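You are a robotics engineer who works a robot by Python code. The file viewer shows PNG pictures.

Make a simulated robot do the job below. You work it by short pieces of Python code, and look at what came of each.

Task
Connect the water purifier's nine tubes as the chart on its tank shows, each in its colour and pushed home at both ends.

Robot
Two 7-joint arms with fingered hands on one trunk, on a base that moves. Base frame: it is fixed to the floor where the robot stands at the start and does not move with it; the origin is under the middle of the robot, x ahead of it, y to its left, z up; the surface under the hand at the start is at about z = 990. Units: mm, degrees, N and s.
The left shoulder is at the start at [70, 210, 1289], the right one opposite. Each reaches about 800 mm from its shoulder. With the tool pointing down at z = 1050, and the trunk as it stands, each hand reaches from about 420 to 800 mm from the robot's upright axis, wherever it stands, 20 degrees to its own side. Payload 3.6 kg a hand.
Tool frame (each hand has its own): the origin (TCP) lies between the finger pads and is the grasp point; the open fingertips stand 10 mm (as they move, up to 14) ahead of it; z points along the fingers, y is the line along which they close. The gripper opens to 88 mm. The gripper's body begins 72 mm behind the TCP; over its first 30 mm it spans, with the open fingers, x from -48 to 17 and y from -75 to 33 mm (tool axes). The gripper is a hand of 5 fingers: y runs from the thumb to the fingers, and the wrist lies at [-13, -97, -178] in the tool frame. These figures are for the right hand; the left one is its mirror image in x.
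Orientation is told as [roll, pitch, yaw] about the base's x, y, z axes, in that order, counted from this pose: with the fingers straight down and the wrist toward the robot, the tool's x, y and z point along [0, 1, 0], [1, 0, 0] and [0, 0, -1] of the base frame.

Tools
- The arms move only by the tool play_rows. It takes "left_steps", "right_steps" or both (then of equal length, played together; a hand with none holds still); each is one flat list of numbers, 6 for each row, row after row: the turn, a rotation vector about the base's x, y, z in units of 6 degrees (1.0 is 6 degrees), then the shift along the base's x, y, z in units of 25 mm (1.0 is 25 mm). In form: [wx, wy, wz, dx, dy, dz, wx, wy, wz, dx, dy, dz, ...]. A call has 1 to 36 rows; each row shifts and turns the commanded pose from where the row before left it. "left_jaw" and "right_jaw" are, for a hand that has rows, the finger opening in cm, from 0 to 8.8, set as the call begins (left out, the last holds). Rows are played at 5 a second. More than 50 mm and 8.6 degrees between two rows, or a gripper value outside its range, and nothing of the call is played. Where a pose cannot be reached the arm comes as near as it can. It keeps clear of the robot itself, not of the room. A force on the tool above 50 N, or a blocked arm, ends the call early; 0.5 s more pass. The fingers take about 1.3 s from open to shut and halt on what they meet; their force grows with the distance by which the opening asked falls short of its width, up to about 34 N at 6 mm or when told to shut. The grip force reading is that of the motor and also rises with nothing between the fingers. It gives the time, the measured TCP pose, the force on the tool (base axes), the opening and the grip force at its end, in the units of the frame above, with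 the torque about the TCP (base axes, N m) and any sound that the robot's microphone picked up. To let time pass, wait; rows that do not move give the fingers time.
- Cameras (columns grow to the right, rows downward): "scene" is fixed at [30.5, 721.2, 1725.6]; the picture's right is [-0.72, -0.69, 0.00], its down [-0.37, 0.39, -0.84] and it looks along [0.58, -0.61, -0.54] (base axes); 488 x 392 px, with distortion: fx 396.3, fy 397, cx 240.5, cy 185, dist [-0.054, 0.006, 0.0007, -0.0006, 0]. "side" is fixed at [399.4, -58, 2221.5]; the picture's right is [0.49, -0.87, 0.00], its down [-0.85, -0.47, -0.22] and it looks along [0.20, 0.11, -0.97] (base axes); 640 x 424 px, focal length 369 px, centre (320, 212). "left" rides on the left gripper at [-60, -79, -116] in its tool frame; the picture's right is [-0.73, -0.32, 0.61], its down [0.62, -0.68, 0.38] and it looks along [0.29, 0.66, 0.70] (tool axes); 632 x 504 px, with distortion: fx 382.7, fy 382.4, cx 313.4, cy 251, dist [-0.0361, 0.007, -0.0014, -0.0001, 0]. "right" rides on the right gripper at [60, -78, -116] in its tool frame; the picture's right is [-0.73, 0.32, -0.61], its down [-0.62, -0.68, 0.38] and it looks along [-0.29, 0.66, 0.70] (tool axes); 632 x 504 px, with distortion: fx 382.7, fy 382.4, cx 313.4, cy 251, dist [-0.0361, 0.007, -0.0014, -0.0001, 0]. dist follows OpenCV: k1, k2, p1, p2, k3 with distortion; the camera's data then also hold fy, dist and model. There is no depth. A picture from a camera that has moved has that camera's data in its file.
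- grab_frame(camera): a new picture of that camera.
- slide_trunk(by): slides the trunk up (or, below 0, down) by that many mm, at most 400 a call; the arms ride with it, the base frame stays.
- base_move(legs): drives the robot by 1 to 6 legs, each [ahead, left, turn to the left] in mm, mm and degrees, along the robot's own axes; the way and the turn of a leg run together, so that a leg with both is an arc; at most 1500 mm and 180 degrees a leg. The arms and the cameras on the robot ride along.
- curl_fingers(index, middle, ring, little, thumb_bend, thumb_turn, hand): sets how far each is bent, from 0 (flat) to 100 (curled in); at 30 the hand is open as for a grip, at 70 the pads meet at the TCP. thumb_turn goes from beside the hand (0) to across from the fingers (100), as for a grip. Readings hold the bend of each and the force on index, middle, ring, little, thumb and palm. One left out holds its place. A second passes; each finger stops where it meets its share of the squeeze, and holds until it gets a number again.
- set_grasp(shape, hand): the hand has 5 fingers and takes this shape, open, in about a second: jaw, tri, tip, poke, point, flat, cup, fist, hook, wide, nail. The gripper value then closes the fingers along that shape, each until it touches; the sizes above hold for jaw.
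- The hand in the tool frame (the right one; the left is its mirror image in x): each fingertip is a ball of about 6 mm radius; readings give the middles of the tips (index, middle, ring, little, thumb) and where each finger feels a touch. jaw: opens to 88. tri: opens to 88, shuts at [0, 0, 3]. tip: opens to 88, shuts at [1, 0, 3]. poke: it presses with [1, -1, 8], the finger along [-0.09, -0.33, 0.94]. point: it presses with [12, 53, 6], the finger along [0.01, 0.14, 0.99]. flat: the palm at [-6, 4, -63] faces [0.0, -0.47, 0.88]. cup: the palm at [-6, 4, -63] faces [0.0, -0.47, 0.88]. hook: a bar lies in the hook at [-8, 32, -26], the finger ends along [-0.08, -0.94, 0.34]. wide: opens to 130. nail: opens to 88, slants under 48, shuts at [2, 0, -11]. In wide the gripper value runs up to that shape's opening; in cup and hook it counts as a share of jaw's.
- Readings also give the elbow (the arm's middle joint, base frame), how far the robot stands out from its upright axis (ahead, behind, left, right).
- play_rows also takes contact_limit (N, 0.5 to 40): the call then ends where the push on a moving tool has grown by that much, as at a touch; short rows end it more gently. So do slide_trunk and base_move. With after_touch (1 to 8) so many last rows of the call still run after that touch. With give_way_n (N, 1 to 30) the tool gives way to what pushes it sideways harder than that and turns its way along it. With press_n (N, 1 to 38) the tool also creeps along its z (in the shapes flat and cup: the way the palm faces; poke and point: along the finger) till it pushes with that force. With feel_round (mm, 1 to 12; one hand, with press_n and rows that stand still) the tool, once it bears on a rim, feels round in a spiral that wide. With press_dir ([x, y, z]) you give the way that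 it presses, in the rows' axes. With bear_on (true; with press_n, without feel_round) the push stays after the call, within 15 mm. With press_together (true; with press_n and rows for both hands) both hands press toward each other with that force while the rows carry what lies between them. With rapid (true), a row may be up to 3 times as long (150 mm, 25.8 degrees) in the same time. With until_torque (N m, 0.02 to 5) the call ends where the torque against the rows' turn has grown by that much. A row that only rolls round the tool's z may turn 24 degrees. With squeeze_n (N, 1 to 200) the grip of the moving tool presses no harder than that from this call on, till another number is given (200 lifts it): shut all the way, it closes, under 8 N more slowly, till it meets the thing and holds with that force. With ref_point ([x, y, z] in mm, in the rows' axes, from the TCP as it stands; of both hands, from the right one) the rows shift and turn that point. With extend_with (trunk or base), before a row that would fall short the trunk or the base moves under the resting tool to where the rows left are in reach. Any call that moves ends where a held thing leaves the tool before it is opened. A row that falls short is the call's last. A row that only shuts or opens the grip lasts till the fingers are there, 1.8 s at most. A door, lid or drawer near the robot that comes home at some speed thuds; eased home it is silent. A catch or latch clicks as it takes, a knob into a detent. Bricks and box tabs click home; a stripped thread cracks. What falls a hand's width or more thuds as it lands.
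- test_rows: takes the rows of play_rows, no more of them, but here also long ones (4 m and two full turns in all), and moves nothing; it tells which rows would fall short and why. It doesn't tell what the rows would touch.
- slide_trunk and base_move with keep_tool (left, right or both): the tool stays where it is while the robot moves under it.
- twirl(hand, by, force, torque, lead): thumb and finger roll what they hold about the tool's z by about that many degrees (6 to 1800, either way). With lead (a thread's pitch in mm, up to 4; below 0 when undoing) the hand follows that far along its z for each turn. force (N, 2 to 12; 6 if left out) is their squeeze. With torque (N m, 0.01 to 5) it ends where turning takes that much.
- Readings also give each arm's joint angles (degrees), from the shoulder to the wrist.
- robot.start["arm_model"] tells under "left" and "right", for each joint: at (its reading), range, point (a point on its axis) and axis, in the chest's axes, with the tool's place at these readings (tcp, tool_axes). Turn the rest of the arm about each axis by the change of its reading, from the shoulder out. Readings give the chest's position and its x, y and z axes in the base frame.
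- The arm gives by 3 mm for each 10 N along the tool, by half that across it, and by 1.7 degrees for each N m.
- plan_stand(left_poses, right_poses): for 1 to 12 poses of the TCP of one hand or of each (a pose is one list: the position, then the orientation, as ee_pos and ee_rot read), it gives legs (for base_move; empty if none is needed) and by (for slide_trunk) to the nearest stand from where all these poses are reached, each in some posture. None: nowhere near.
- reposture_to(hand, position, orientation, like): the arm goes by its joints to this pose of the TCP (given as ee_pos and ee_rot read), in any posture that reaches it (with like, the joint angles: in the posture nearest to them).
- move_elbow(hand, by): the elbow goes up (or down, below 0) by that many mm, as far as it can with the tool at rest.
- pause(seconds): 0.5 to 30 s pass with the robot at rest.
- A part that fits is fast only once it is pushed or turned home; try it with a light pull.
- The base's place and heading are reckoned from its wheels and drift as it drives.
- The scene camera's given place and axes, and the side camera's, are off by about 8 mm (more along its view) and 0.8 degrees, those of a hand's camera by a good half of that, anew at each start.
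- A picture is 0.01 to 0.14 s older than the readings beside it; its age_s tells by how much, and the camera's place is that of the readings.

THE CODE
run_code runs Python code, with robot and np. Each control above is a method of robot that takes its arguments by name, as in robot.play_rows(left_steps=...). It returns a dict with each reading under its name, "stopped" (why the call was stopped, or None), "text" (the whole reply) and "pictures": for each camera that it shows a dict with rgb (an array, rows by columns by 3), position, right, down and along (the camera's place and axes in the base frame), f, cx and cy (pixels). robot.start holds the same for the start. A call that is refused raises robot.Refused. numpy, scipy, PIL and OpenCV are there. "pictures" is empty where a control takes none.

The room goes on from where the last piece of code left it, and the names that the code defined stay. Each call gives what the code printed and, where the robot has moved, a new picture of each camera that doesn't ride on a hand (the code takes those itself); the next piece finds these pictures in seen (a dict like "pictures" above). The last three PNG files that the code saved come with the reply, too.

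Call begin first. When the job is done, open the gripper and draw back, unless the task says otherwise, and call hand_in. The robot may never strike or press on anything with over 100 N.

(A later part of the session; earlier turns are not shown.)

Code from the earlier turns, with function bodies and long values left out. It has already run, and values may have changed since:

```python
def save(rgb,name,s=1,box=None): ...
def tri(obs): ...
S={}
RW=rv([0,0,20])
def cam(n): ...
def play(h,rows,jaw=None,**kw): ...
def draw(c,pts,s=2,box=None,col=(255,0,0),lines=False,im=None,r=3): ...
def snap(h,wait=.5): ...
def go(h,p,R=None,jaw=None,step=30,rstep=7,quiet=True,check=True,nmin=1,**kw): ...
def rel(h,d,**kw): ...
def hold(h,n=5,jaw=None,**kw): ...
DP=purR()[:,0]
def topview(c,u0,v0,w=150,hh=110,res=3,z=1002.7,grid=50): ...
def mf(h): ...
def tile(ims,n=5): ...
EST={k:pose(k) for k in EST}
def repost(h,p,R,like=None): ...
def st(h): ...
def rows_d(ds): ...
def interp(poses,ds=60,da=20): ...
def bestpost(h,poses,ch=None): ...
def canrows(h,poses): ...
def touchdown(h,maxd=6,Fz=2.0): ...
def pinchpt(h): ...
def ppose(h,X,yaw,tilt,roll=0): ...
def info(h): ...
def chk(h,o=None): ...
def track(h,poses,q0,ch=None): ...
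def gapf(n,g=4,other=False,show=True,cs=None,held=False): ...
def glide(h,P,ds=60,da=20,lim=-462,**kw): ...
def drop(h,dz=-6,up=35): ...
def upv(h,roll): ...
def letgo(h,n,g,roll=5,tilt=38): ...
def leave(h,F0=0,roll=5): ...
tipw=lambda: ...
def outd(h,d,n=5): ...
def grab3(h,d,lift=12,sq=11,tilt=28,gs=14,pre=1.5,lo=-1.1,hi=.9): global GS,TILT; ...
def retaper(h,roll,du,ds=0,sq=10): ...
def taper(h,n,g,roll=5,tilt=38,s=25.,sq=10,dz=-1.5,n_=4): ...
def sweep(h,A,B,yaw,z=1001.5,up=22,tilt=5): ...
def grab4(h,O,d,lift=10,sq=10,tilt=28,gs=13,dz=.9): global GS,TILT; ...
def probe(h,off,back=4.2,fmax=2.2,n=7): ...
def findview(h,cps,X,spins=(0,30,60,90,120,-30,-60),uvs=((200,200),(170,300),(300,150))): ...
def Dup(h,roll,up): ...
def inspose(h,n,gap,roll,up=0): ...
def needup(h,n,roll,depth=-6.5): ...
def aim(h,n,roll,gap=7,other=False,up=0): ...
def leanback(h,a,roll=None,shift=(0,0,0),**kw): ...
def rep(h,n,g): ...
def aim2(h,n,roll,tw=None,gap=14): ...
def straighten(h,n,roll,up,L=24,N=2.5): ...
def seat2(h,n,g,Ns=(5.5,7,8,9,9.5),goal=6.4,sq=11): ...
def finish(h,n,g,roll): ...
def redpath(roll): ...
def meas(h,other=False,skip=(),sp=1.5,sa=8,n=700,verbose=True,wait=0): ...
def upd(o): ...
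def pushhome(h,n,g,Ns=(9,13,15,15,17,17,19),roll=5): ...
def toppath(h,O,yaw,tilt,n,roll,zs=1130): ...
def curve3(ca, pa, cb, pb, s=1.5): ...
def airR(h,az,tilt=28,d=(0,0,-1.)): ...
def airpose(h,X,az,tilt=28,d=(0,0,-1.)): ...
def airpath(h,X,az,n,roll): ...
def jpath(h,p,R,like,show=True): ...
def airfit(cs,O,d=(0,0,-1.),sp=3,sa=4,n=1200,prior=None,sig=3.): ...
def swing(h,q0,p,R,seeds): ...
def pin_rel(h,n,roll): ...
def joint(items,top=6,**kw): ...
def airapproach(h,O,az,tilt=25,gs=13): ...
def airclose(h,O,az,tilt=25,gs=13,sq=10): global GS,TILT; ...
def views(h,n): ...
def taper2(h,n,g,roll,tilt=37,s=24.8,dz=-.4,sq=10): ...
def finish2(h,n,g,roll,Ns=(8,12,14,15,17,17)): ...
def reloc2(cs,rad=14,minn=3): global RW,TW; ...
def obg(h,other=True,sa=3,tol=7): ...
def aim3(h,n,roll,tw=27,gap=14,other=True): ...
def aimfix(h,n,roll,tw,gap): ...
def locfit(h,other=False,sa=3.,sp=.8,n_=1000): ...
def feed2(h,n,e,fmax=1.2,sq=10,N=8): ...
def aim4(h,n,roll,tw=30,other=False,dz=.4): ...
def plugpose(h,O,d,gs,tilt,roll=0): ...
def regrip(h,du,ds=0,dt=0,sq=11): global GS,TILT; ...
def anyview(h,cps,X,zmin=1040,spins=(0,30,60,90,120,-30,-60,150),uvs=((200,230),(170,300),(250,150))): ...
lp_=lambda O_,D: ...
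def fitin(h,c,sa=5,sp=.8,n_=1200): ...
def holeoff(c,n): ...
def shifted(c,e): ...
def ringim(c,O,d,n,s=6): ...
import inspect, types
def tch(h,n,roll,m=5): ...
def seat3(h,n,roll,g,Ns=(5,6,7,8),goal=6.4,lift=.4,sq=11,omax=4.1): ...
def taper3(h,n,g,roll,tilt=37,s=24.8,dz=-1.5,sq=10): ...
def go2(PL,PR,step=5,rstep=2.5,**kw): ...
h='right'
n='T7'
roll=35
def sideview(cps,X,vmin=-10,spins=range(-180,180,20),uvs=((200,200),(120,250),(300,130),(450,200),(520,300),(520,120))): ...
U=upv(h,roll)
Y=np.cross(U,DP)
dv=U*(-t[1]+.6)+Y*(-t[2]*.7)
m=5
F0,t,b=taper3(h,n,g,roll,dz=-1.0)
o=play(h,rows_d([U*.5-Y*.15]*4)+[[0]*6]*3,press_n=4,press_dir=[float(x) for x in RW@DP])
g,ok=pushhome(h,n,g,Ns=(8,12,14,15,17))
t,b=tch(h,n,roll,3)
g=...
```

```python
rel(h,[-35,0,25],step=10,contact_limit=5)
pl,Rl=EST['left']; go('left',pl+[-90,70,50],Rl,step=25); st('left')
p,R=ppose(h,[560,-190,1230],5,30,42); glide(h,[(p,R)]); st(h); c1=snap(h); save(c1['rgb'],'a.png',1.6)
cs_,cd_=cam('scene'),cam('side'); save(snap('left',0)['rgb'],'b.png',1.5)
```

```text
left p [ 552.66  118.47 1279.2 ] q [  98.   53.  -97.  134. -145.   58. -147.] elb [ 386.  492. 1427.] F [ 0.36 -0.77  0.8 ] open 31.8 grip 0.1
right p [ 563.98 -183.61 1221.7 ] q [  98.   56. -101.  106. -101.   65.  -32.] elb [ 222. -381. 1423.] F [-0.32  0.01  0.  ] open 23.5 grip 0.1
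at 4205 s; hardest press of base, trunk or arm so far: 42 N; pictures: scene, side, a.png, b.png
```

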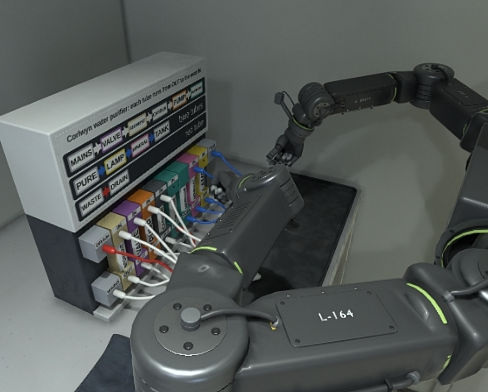

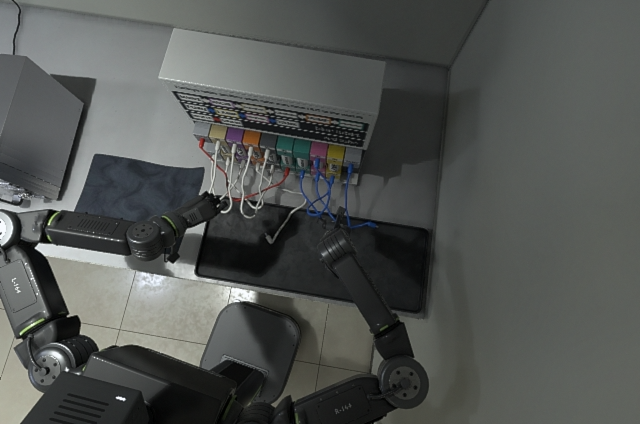

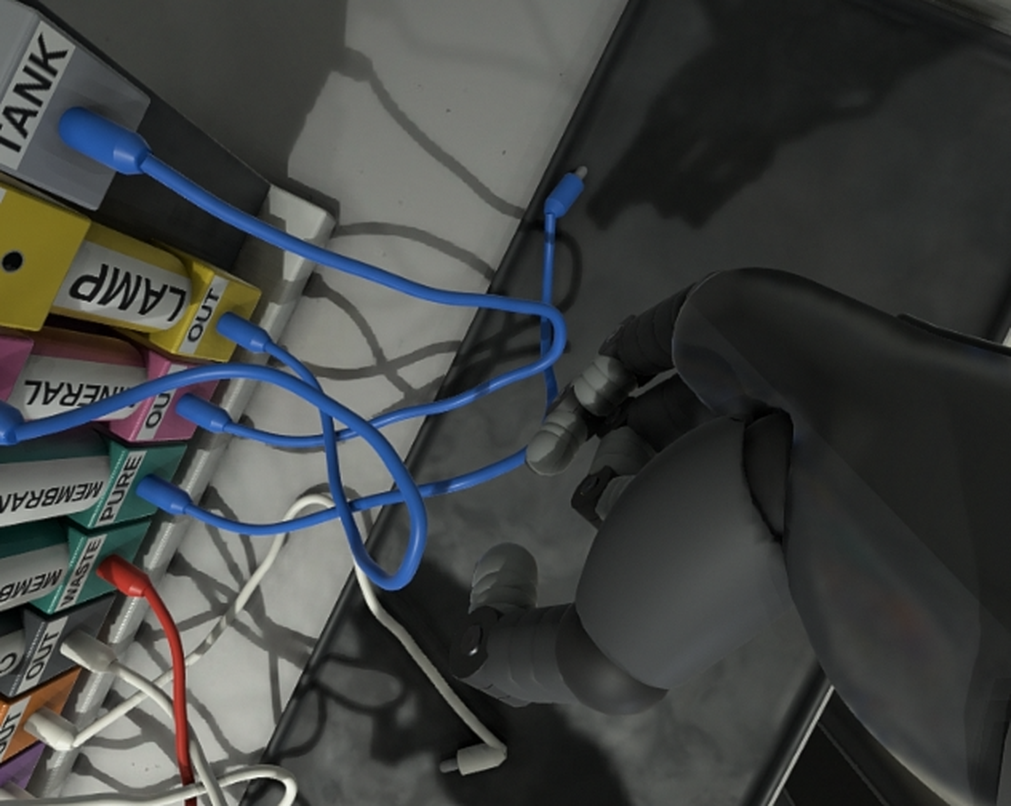

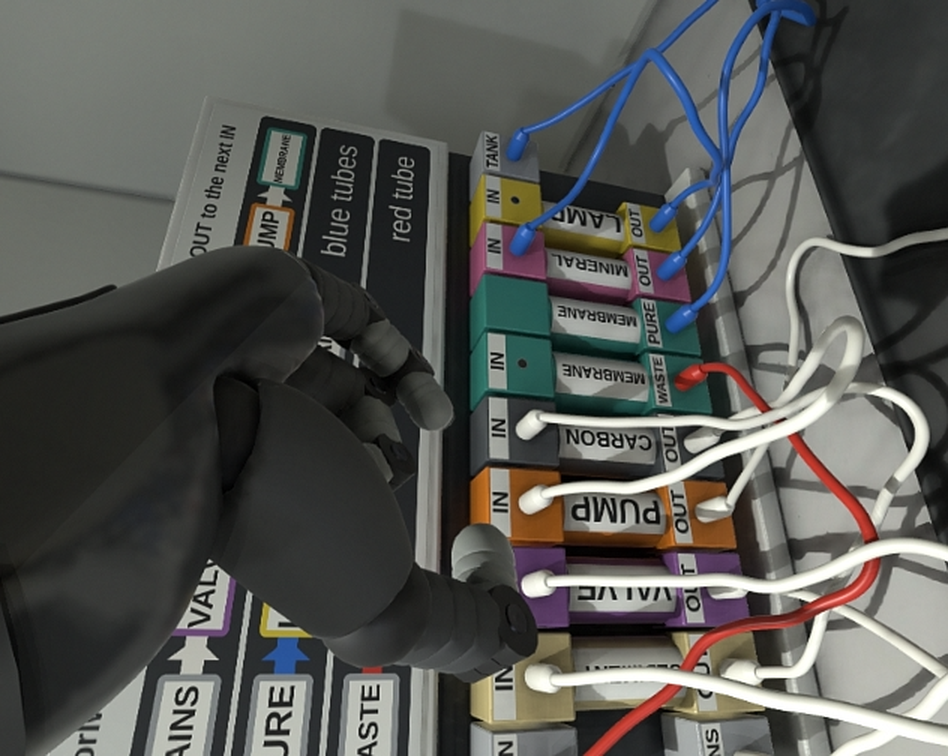

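```python
p,R=ppose(h,[500,-150,1200],5,22,42); print(canrows(h,[(p,R)])); glide(h,[(p,R)]); c1=snap(h); st(h); save(c1['rgb'],'a.png',1.6)
p,R=ppose(h,[490,-290,1170],15,35,42); print(canrows(h,[(p,R)])); glide(h,[(p,R)]); c2=snap(h); st(h); save(c2['rgb'],'b.png',1.6)
```

```text
(True, 'every row is in reach')
right p [ 502.39 -143.08 1191.4 ] q [  96.   58. -103.  117. -102.   67.  -28.] elb [ 214. -388. 1419.] F [-0.32  0.01 -0.2 ] open 23.5 grip 0.1
(True, 'every row is in reach')
right p [ 490.66 -284.07 1164.4 ] q [  89.   78. -102.  110. -101.   50.  -56.] elb [ 114. -419. 1400.] F [-0.95  0.02  0.1 ] open 23.5 grip 0.0
at 4212 s; hardest press of base, trunk or arm so far: 42 N; pictures: scene, side, a.png, b.png
```

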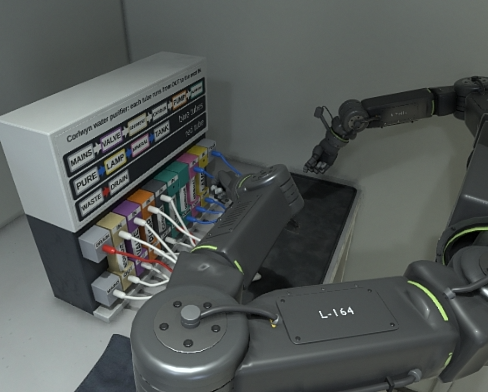

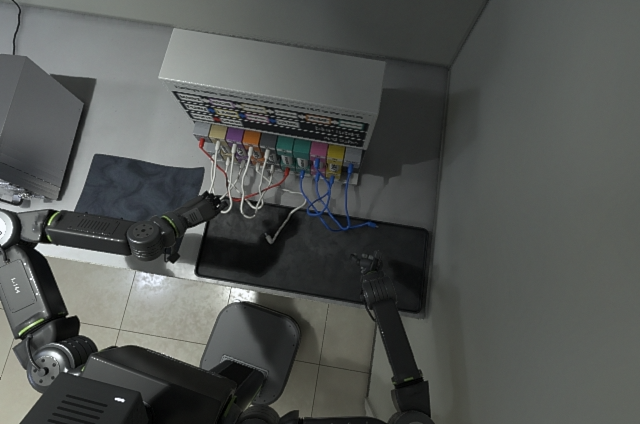

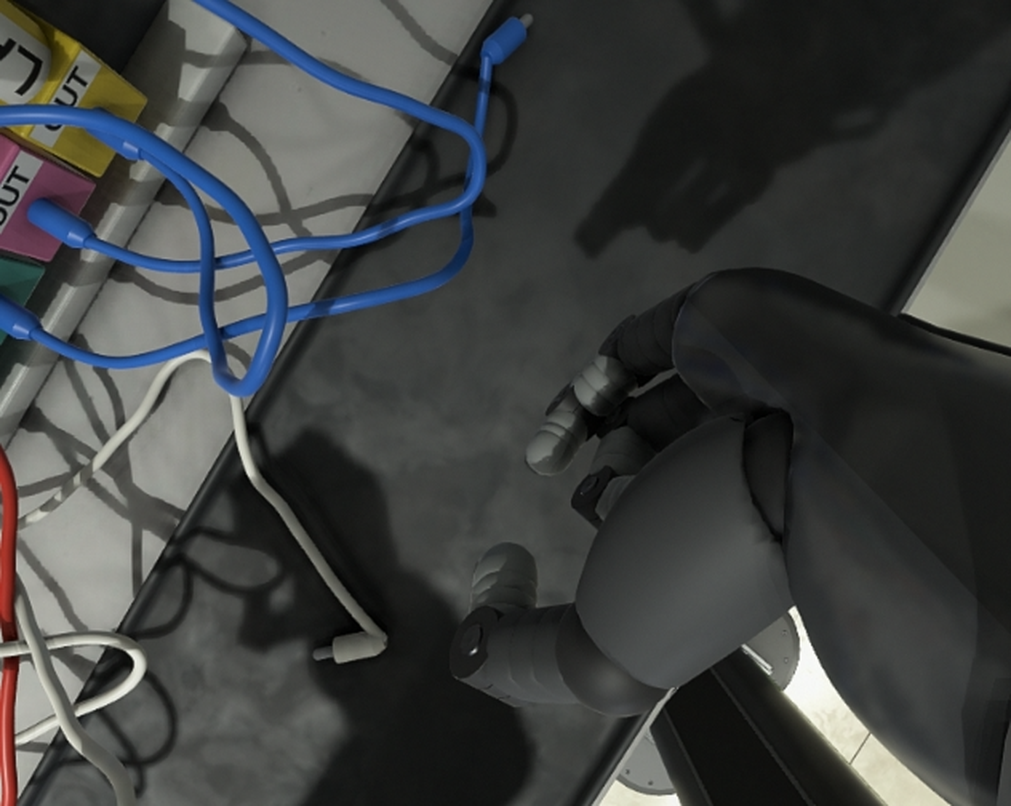

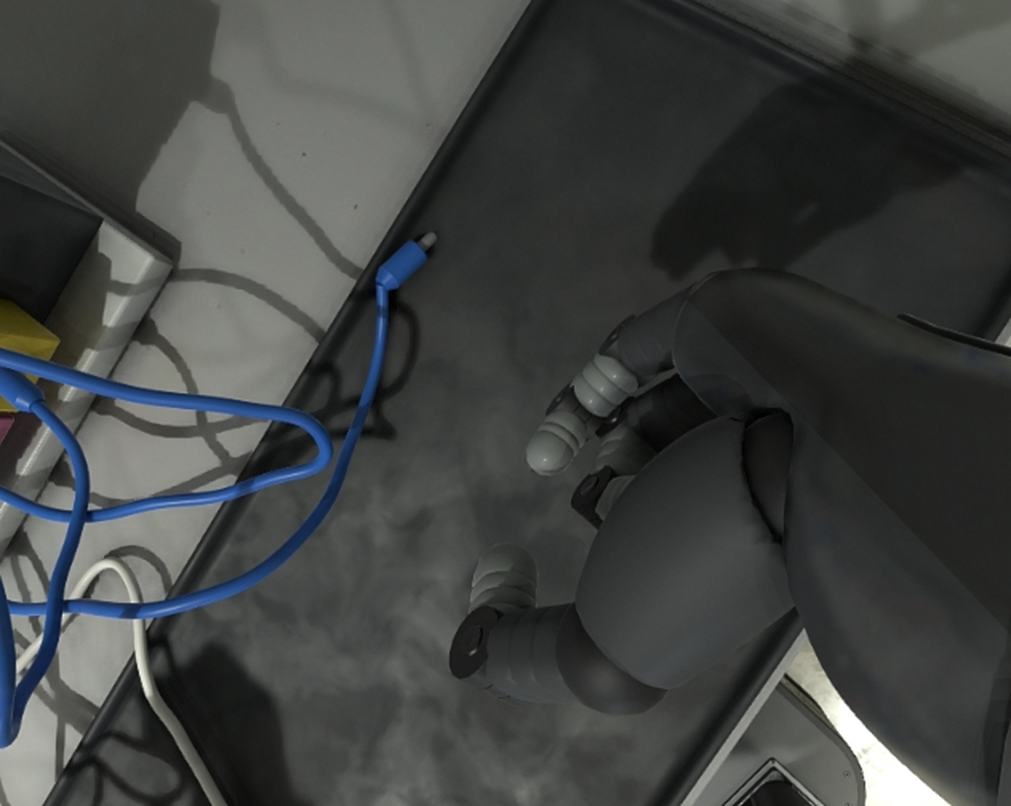

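```python
pa=[(160,357),(230,332),(300,313),(360,300),(410,290),(445,276),(464,252),(466,225),(472,170),(480,120),(486,65)]
pb=[(0,608),(60,607),(110,609),(160,608),(210,596),(260,574),(300,540),(330,495),(355,435),(373,380),(382,330),(382,290)]
print('b2'); B2=curve3(c1,pa,c2,pb,1.6)
print('b1'); B1=curve3(c1,[(350,240),(420,220),(462,203),(477,180),(475,145),(450,122),(400,103),(340,80)],c2,[(90,517),(150,506),(230,492),(280,476),(315,467),(326,447),(315,425),(280,413),(200,402),(120,392),(0,360)],1.6)
print('b3 U',tri([(c1,np.array([238,388])/1.6),(c2,np.array([5,740])/1.6)]))
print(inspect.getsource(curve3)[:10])
```

```text
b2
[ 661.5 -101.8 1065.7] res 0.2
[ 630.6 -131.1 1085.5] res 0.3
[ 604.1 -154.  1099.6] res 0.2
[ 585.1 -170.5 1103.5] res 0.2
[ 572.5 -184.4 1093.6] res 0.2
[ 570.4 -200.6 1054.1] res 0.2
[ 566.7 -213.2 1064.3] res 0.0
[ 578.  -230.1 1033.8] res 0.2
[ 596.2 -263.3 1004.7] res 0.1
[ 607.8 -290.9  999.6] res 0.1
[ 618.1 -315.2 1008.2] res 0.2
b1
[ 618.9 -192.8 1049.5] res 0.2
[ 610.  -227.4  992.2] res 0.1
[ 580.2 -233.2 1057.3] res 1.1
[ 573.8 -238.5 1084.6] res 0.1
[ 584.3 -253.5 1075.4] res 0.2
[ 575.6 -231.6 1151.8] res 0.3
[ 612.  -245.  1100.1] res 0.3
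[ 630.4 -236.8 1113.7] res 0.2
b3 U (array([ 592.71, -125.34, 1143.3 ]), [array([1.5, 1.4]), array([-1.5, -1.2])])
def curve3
at 4212 s; hardest press of base, trunk or arm so far: 42 N; pictures: none, as the robot has not moved
```

```python
Xt=np.array([605.5,-285,1001.])
for yw,tl in ((112,5),(112,15),(100,10),(90,10)):
    P=[ppose(h,Xt+[-50,-20,120],yw,tl),ppose(h,Xt+[0,0,60],yw,tl),ppose(h,Xt,yw,tl),ppose(h,[520,-270,1012],yw-15,tl),ppose(h,[480,-170,1012],75,tl)]
    w,Q,E=track(h,interp([EST[h]]+P),S[h+'_joint angles']); w2,Q2,E2=bestpost(h,P); print(yw,tl,np.round(w),np.round(Q[len(Q)//2,0]),'best',round(w2),np.round(Q2[0]),np.round(Q2[3]),np.round(Q2[-1]),canrows(h,P)[0])
```

```text
112 5 [-155.] [  92.   61. -116.   85.  -98.   28. -171.] best 23 [ 77.  61. -94.  81. 103. -40. -19.] [ 66.  44. -88.  57. 108. -36. -32.] [ 52.  54. -87. 111.  20. -58.  85.] False
112 15 [-198.] [  63.   65.  -82.   81.  -88.   38. -171.] best 33 [ 73.  58. -88.  72. 117. -47. -29.] [ 63.  39. -81.  44. 120. -47. -43.] [ 46.  58. -82. 110.  21. -46.  86.] False
100 10 [-100.] [  74.   59.  -93.   80.  -94.   34. -171.] best 30 [ 78.  62. -95.  84.  97. -36.  -1.] [ 62.  42. -87.  55. 106. -30. -20.] [ 52.  56. -88. 110.  20. -51.  87.] False
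90 10 [1.] [  78.   57. -101.   81.  -96.   31. -159.] best 30 [ 80.  63. -98.  88.  82. -35.  22.] [ 64.  44. -93.  61.  89. -25.   8.] [ 53.  56. -89. 110.  20. -51.  88.] True
at 4212 s; hardest press of base, trunk or arm so far: 42 N; pictures: scene, side
```

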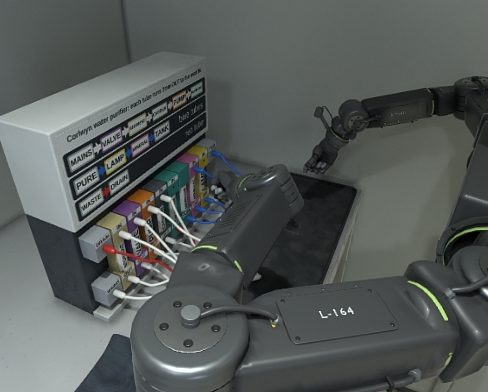

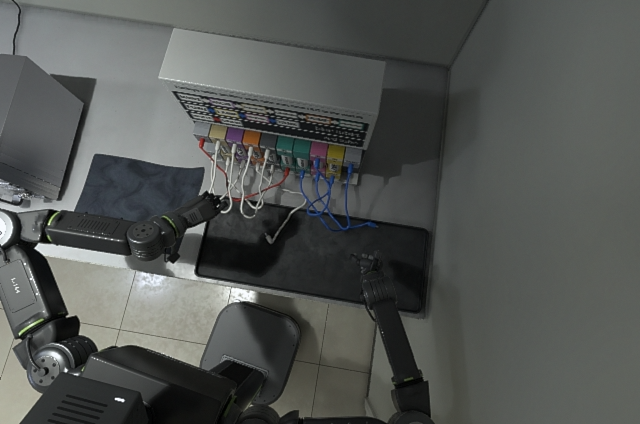

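```python
yw,tl=103,8
pH=ppose(h,[490,-285,1150],yw-10,tl); qH=jpath(h,*pH,[78,70,-95,100,70,-40,20])
```

```text
margin [36.] [ 76.  75. -91. 108.  72. -41.  29.]
  tcp [ 489. -283. 1164.] wrist [ 385. -332. 1331.] elbow [ 114. -419. 1398.]
  tcp [ 516. -226. 1212.] wrist [ 387. -332. 1329.] elbow [ 116. -419. 1395.]
  tcp [ 550. -225. 1262.] wrist [ 389. -331. 1326.] elbow [ 118. -418. 1392.]
  tcp [ 577. -265. 1276.] wrist [ 391. -330. 1323.] elbow [ 120. -418. 1389.]
  tcp [ 579. -308. 1244.] wrist [ 393. -329. 1320.] elbow [ 121. -417. 1386.]
  tcp [ 548. -319. 1186.] wrist [ 394. -328. 1317.] elbow [ 123. -417. 1383.]
  tcp [ 490. -286. 1140.] wrist [ 396. -328. 1314.] elbow [ 124. -416. 1380.]
at 4212 s; hardest press of base, trunk or arm so far: 42 N; pictures: none, as the robot has not moved
```

```python
repost(h,*pH,like=qH); hold(h,3,jaw=1.8,squeeze_n=20)
P=[ppose(h,Xt+[-40,-25,90],yw,tl),ppose(h,Xt+[0,-6,28],yw,tl)]; glide(h,P); c=snap(h); st(h)
save(draw(c,np.vstack([B2[-4:],Xt]),1.5,None,(255,0,255)),'a.png'); save(topview(c,600,-290,70,50,res=6,z=998,grid=25),'b.png')
```

```text
right p [ 491.05 -285.38 1139.3 ] q [ 76.  76. -90. 108.  73. -42.  28.] elb [ 119. -415. 1378.] F [-0.19  0.07  0.  ] open 23.5 grip 0.2
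right p [ 603.5  -291.12 1018.6 ] q [ 64.  47. -85.  62. 100. -34. -17.] elb [ 240. -346. 1305.] F [ 0.47 -0.48 -0.9 ] open 17.6 grip 0.1
at 4221 s; hardest press of base, trunk or arm so far: 42 N; pictures: scene, side, a.png, b.png
```

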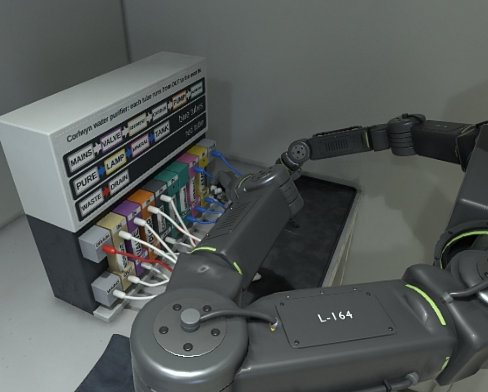

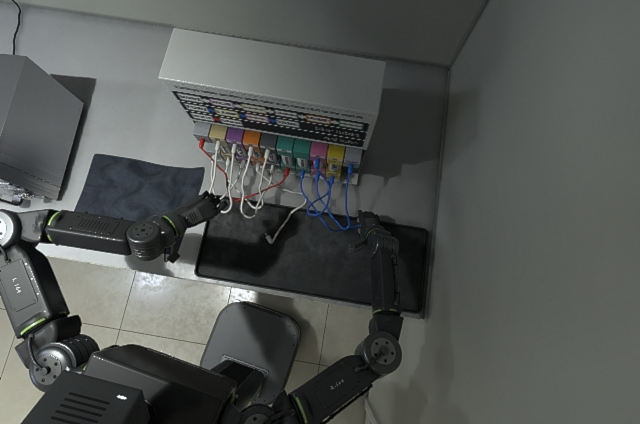

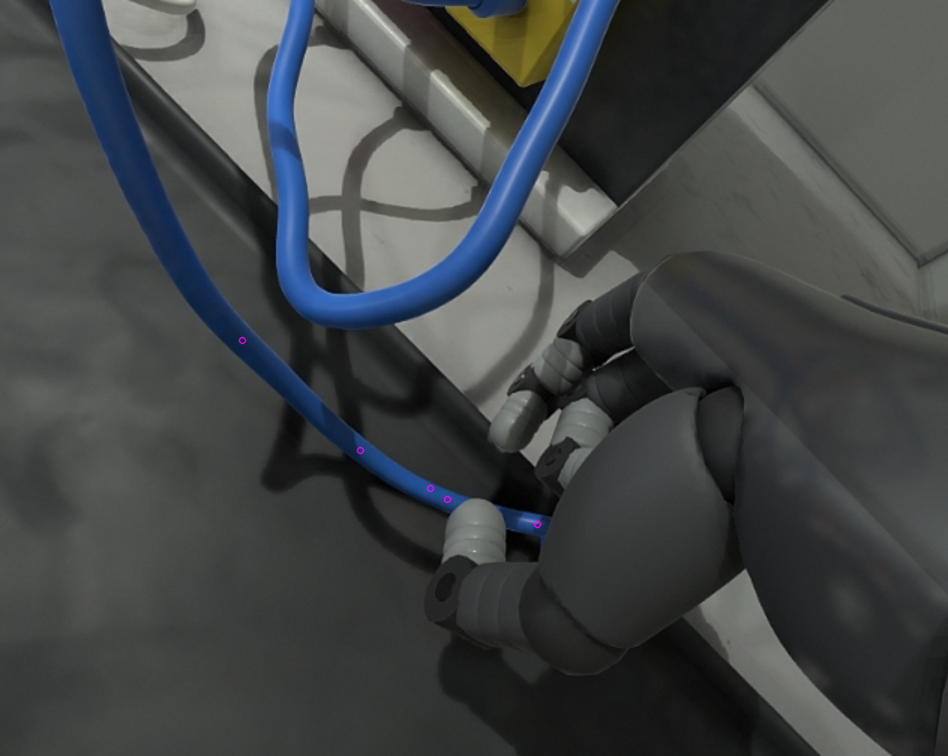

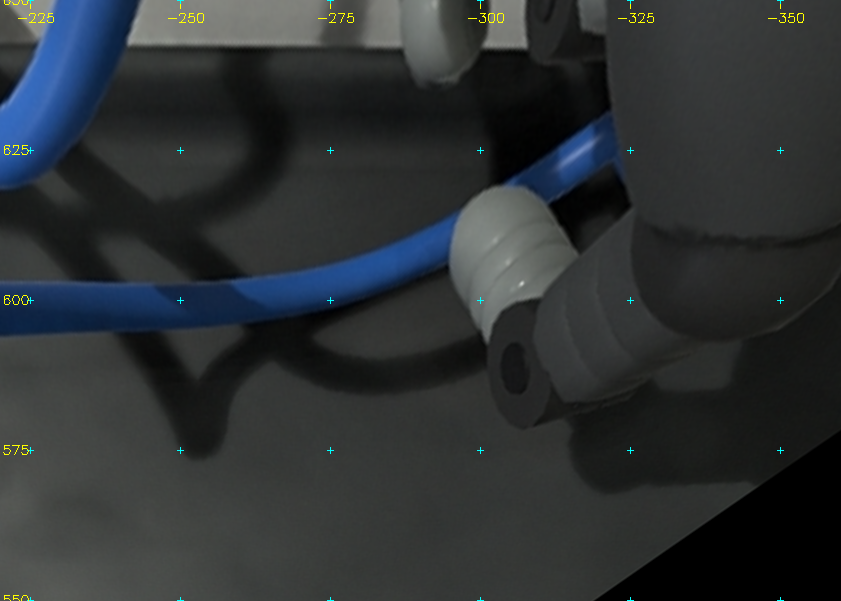

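```python
hold(h,3,jaw=1.5,squeeze_n=20); yw,tl=106,2; Xt=np.array([604,-282,1001.5])
p,R=ppose(h,Xt,yw,tl); go(h,p+[0,0,12],R,step=5,rstep=2,contact_limit=3); go(h,p+[0,0,2],R,step=2.5,contact_limit=3); touchdown(h,Fz=2.5); c1=snap(h,0); print(pinchpt(h))
hold(h,8,jaw=0,squeeze_n=5); info(h); print(S[h+'_opening']); c2=snap(h,0); rel(h,[0,0,9],step=3); c3=snap(h); info(h)
save(np.hstack([x['rgb'][200:420,180:440] for x in (c1,c2,c3)]),'a.png',1.9)
```

```text
STOPPED: stopped in row 4 (right hand): the force on the tool changed by as much as was asked; the 
go right err [ 0.85 -1.28  7.77] rot [ 0.33 -0.43 -0.04] q [ 64.  45. -88.  62.  92. -30. -15.]
  touch 2.0 [1.3, 0.0, 0.0, 0.0, 0.0, 0.0] [[0.9, 24.2, -8.1], None, None, None, None] z 1011.3
[ 605.11 -282.97 1010.44]
   bend [76.0, 99.0] [54.0, 100.0] I [2.4, 2.6, -9.7] M [-6.8, -1.8, -48.2] T [2.4, -6.3, -11.9] ff [0.0, 0.1, 0.0] touch []
0.0
   bend [76.0, 99.0] [54.0, 100.0] I [2.4, 2.6, -9.7] M [-6.8, -1.8, -48.2] T [2.4, -6.3, -11.9] ff [0.0, 0.0, 0.0] touch []
at 4230 s; hardest press of base, trunk or arm so far: 42 N; pictures: scene, side, a.png
```

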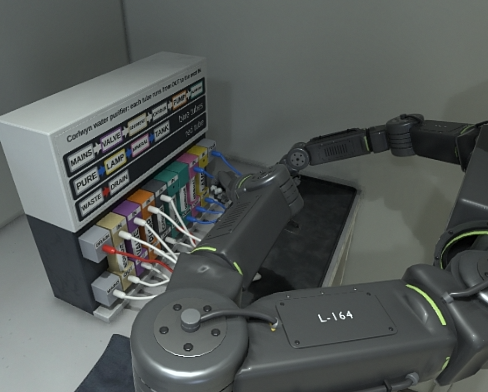

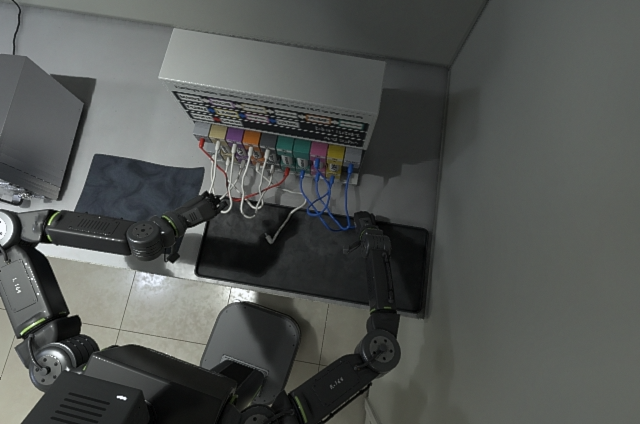

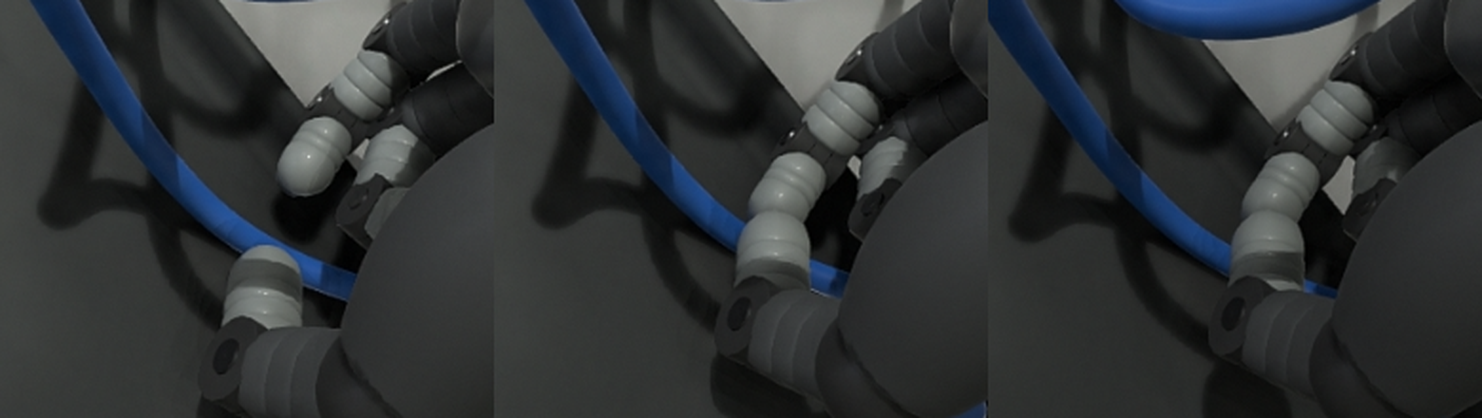

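```python
hold(h,4,jaw=1.9,squeeze_n=20); yw,tl=112,18; Xt=np.array([589,-251,1015.]); p,R=ppose(h,Xt,yw,tl); Z=R[:,2]
go(h,p-20*Z,R,step=5,rstep=3,contact_limit=3); c0=snap(h)
go(h,p+6*Z,R,step=3,contact_limit=3); c1=snap(h); print(pinchpt(h)); info(h)
save(np.hstack([draw(x,np.vstack([B2[-4:],Xt]),2,(130,150,460,420),(255,0,255)) for x in (c0,c1)]),'a.png')
```

```text
[ 588.18 -249.   1008.93]
   bend [71.0, 93.0] [50.0, 100.0] I [2.3, 16.1, -9.9] M [-7.2, -3.2, -40.2] T [1.8, -15.8, -11.0] ff [0.0, 0.1, 0.0] touch []
at 4238 s; hardest press of base, trunk or arm so far: 42 N; pictures: scene, side, a.png
```

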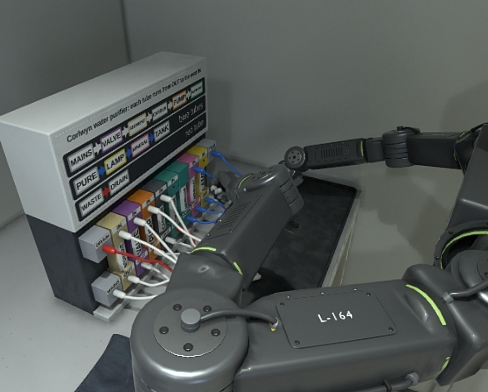

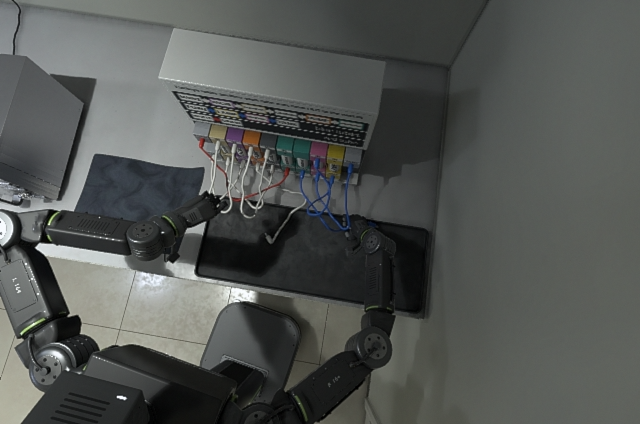

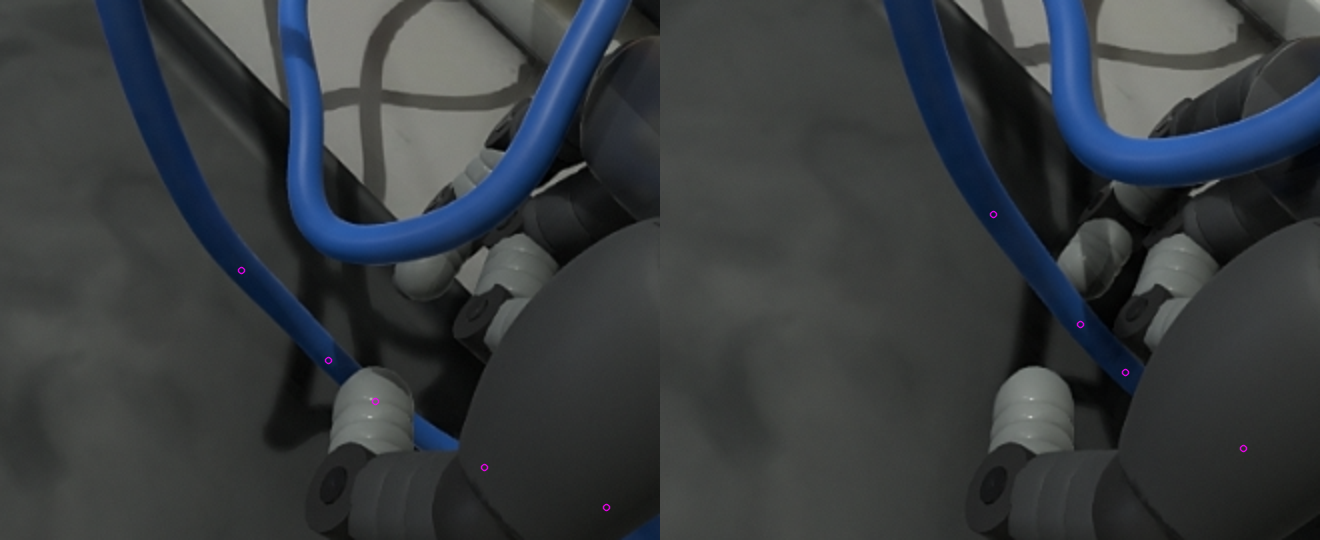

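```python
hold(h,8,jaw=0,squeeze_n=5); info(h); print(S[h+'_opening']); rel(h,[-3,0,10],step=3); c1=snap(h); a=[c1['rgb']]
for X,y_,t_ in [((540,-245,1022),100,14),((500,-205,1022),85,10),((485,-150,1022),75,8)]:
    o=go(h,*ppose(h,X,y_,t_),step=8,rstep=3,contact_limit=4); c_=snap(h); a.append(c_['rgb']); print(np.round(pinchpt(h)),np.round(mf(h),1))
    if o['stopped']: break
save(tile(a,2),'a.png',.9); save(topview(cam('side'),540,-200,w=200,hh=150,res=2.5),'b.png')
```

```text
bend [77.0, 99.0] [54.0, 100.0] I [5.9, 0.5, -10.6] M [-6.7, -2.2, -48.1] T [1.8, -5.9, -12.5] ff [0.0, 0.0, 0.0] touch []
0.4
[ 539. -245. 1023.] [ 0.3  0.2 -0.2]
[ 499. -205. 1020.] [ 0.5  0.1 -0. ]
[ 486. -150. 1022.] [ 0.4  0.1 -0.1]
at 4252 s; hardest press of base, trunk or arm so far: 42 N; pictures: scene, side, a.png, b.png
```

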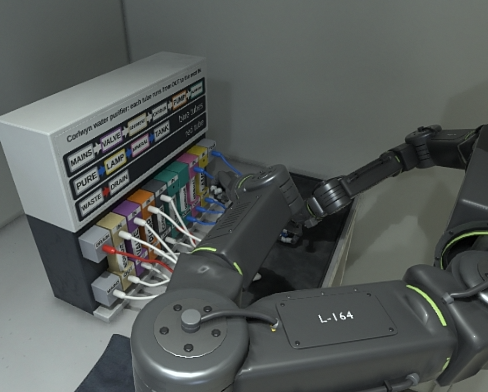

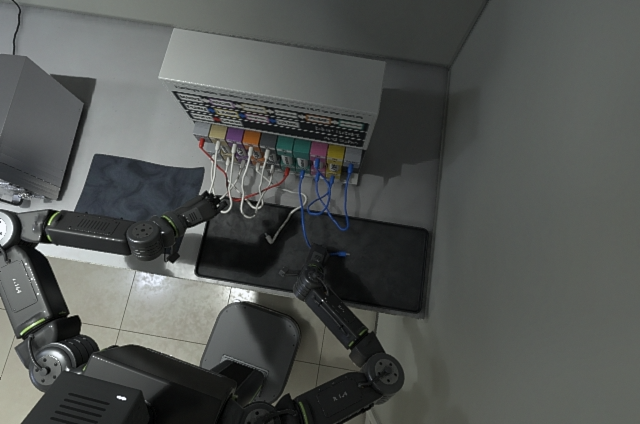

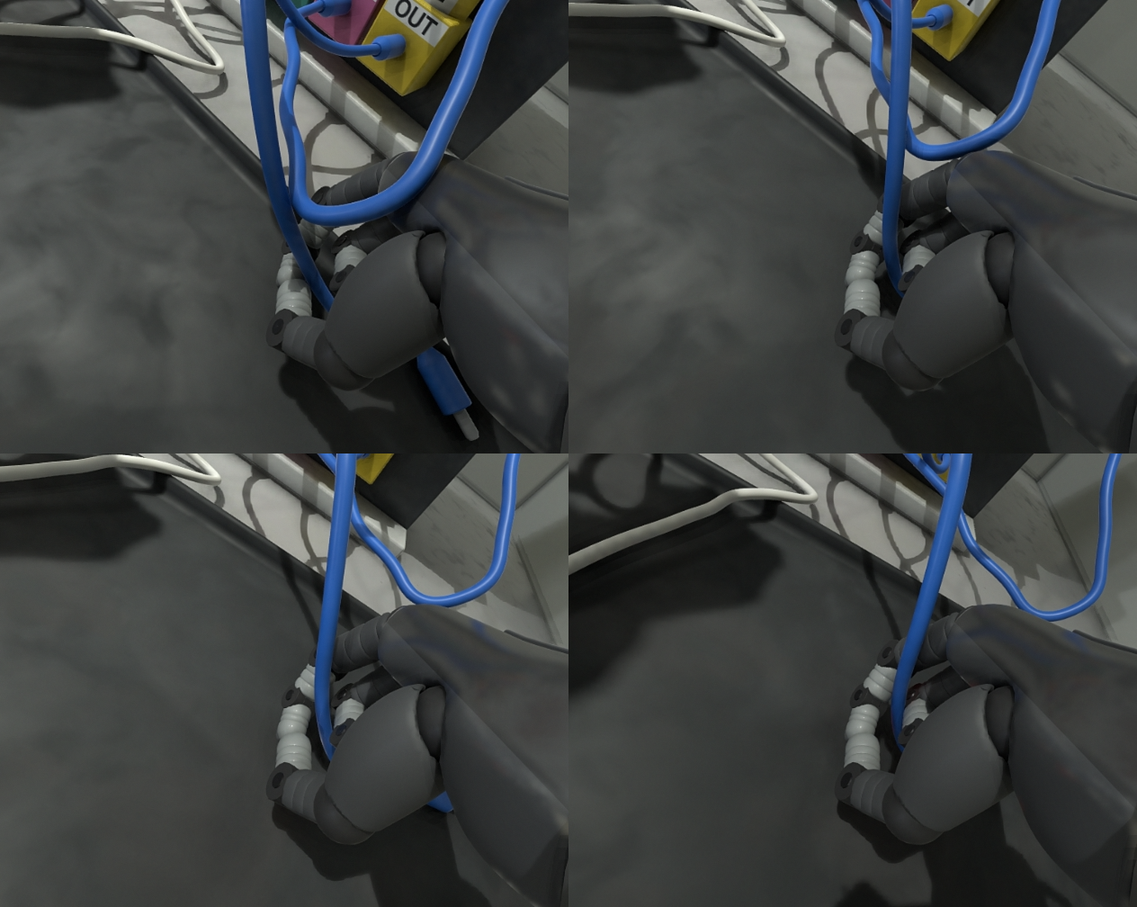

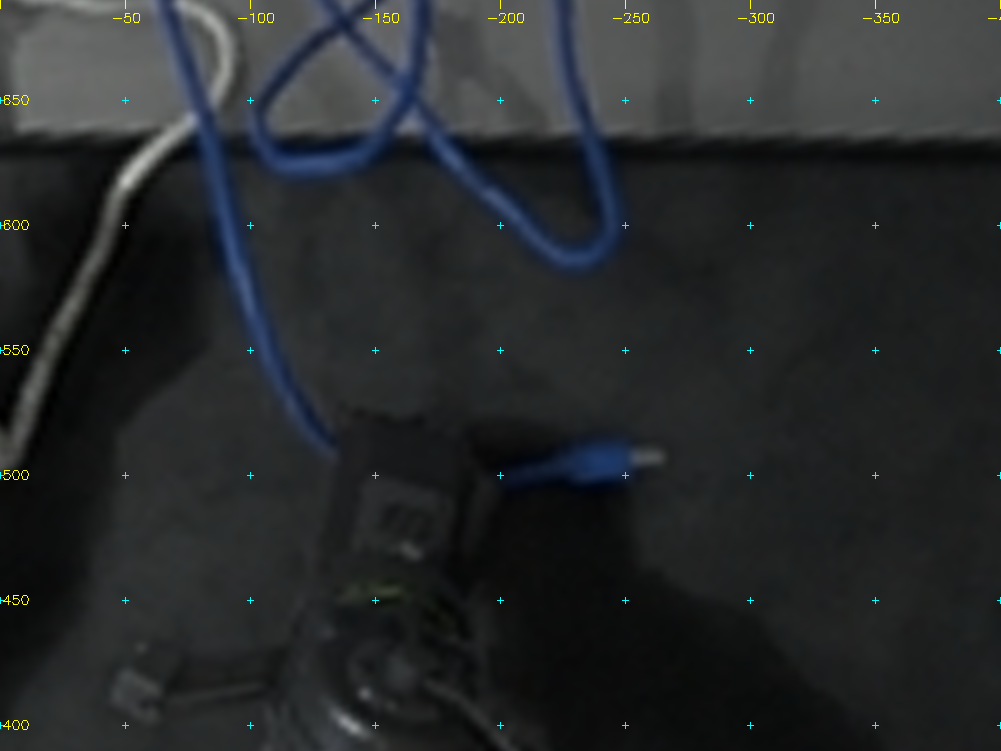

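```python
go(h,*ppose(h,(474,-105,1018),72,5),step=8,rstep=3,contact_limit=4); go(h,*ppose(h,(474,-105,1006),72,3),step=4,contact_limit=3)
hold(h,6,jaw=3.0,squeeze_n=20); snap(h,0); rel(h,[-4,-4,45],step=7,contact_limit=4); c1=snap(h); save(c1['rgb'],'a.png',1.4)
P=[ppose(h,(450,-200,1130),70,12)]; glide(h,P); c2=snap(h); save(c2['rgb'],'b.png',1.4); st(h)
```

```text
right p [ 449.71 -198.24 1118.9 ] q [ 56.  72. -75. 130.  36. -62.  83.] elb [ 126. -408. 1335.] F [ 1.24  0.51 -0.2 ] open 30.2 grip 0.0
at 4265 s; hardest press of base, trunk or arm so far: 42 N; pictures: scene, side, a.png, b.png
```

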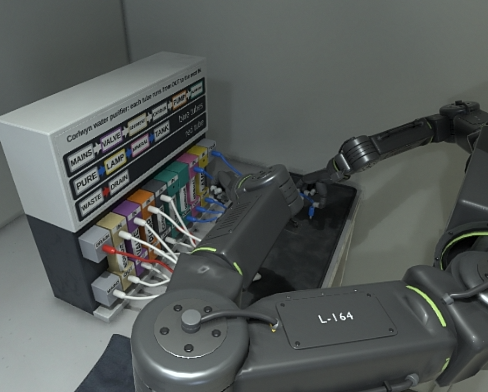

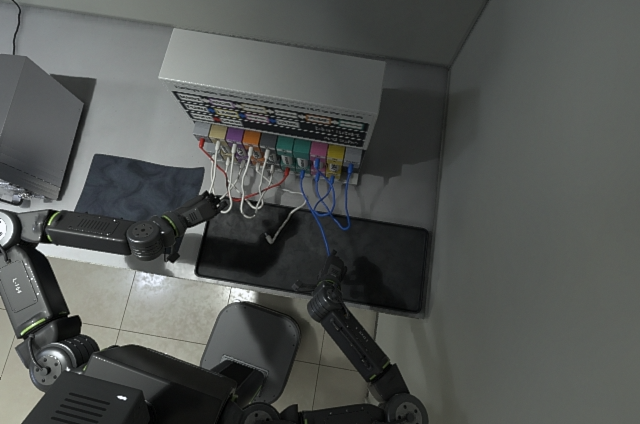

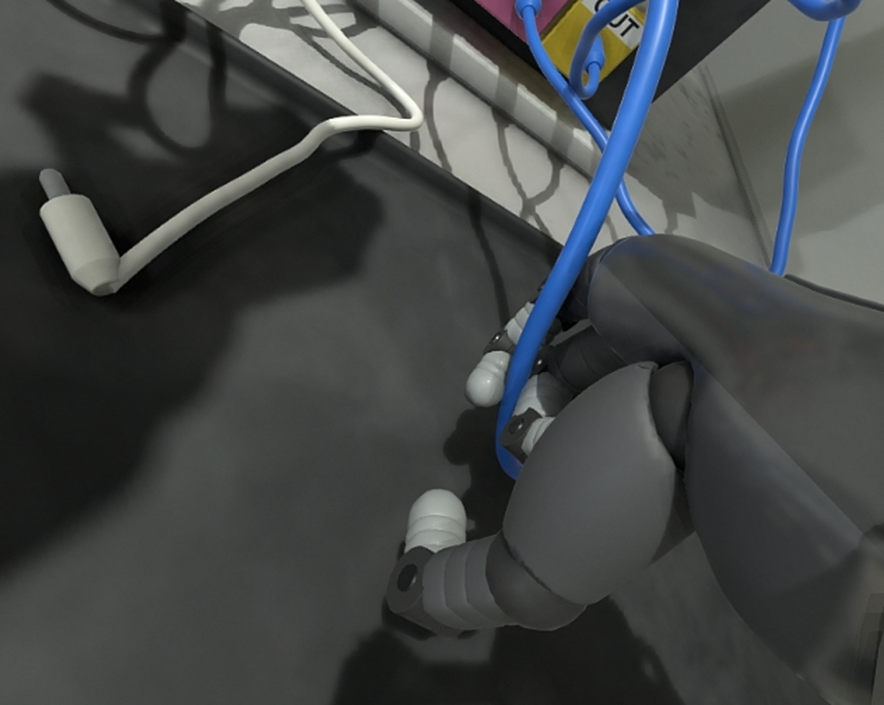

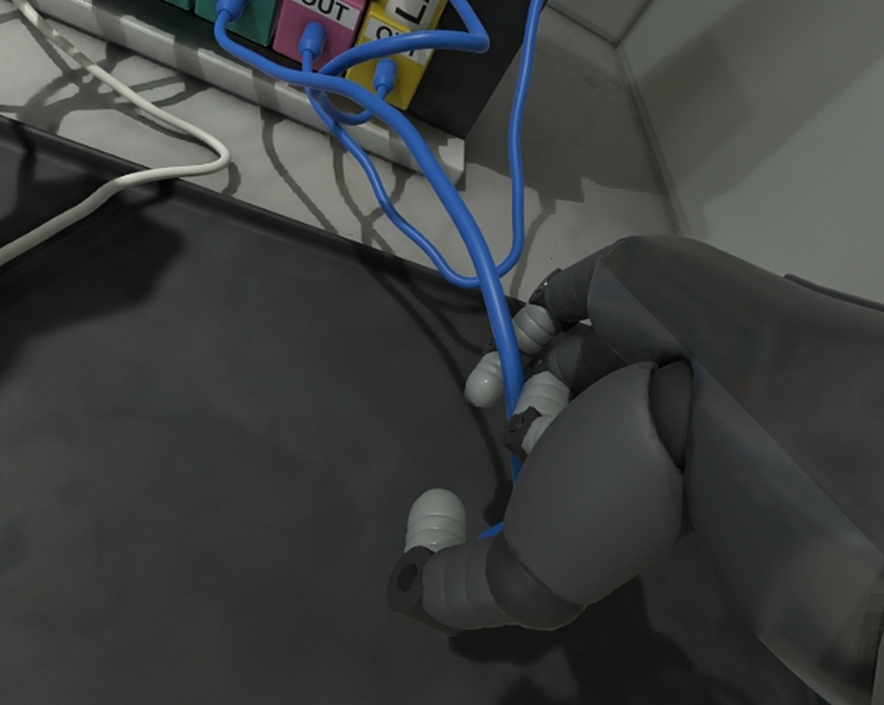

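```python
P=[ppose(h,(450,-190,1075),62,8),ppose(h,(462,-140,1035),52,5),ppose(h,(470,-120,1014),45,3)]; print(canrows(h,P)); a=[]
for p,R in P:
    go(h,p,R,step=8,rstep=3,contact_limit=4); a.append(snap(h)['rgb'])
hold(h,8,jaw=6.0,squeeze_n=20); a.append(snap(h)['rgb']); print(mf(h))
save(tile(a,2),'a.png',.95); save(topview(cam('side'),520,-170,w=170,hh=130,res=2.8),'b.png')
```

```text
(True, 'every row is in reach')
[-0.35  0.06  0.34]
at 4281 s; hardest press of base, trunk or arm so far: 42 N; pictures: scene, side, a.png, b.png
```

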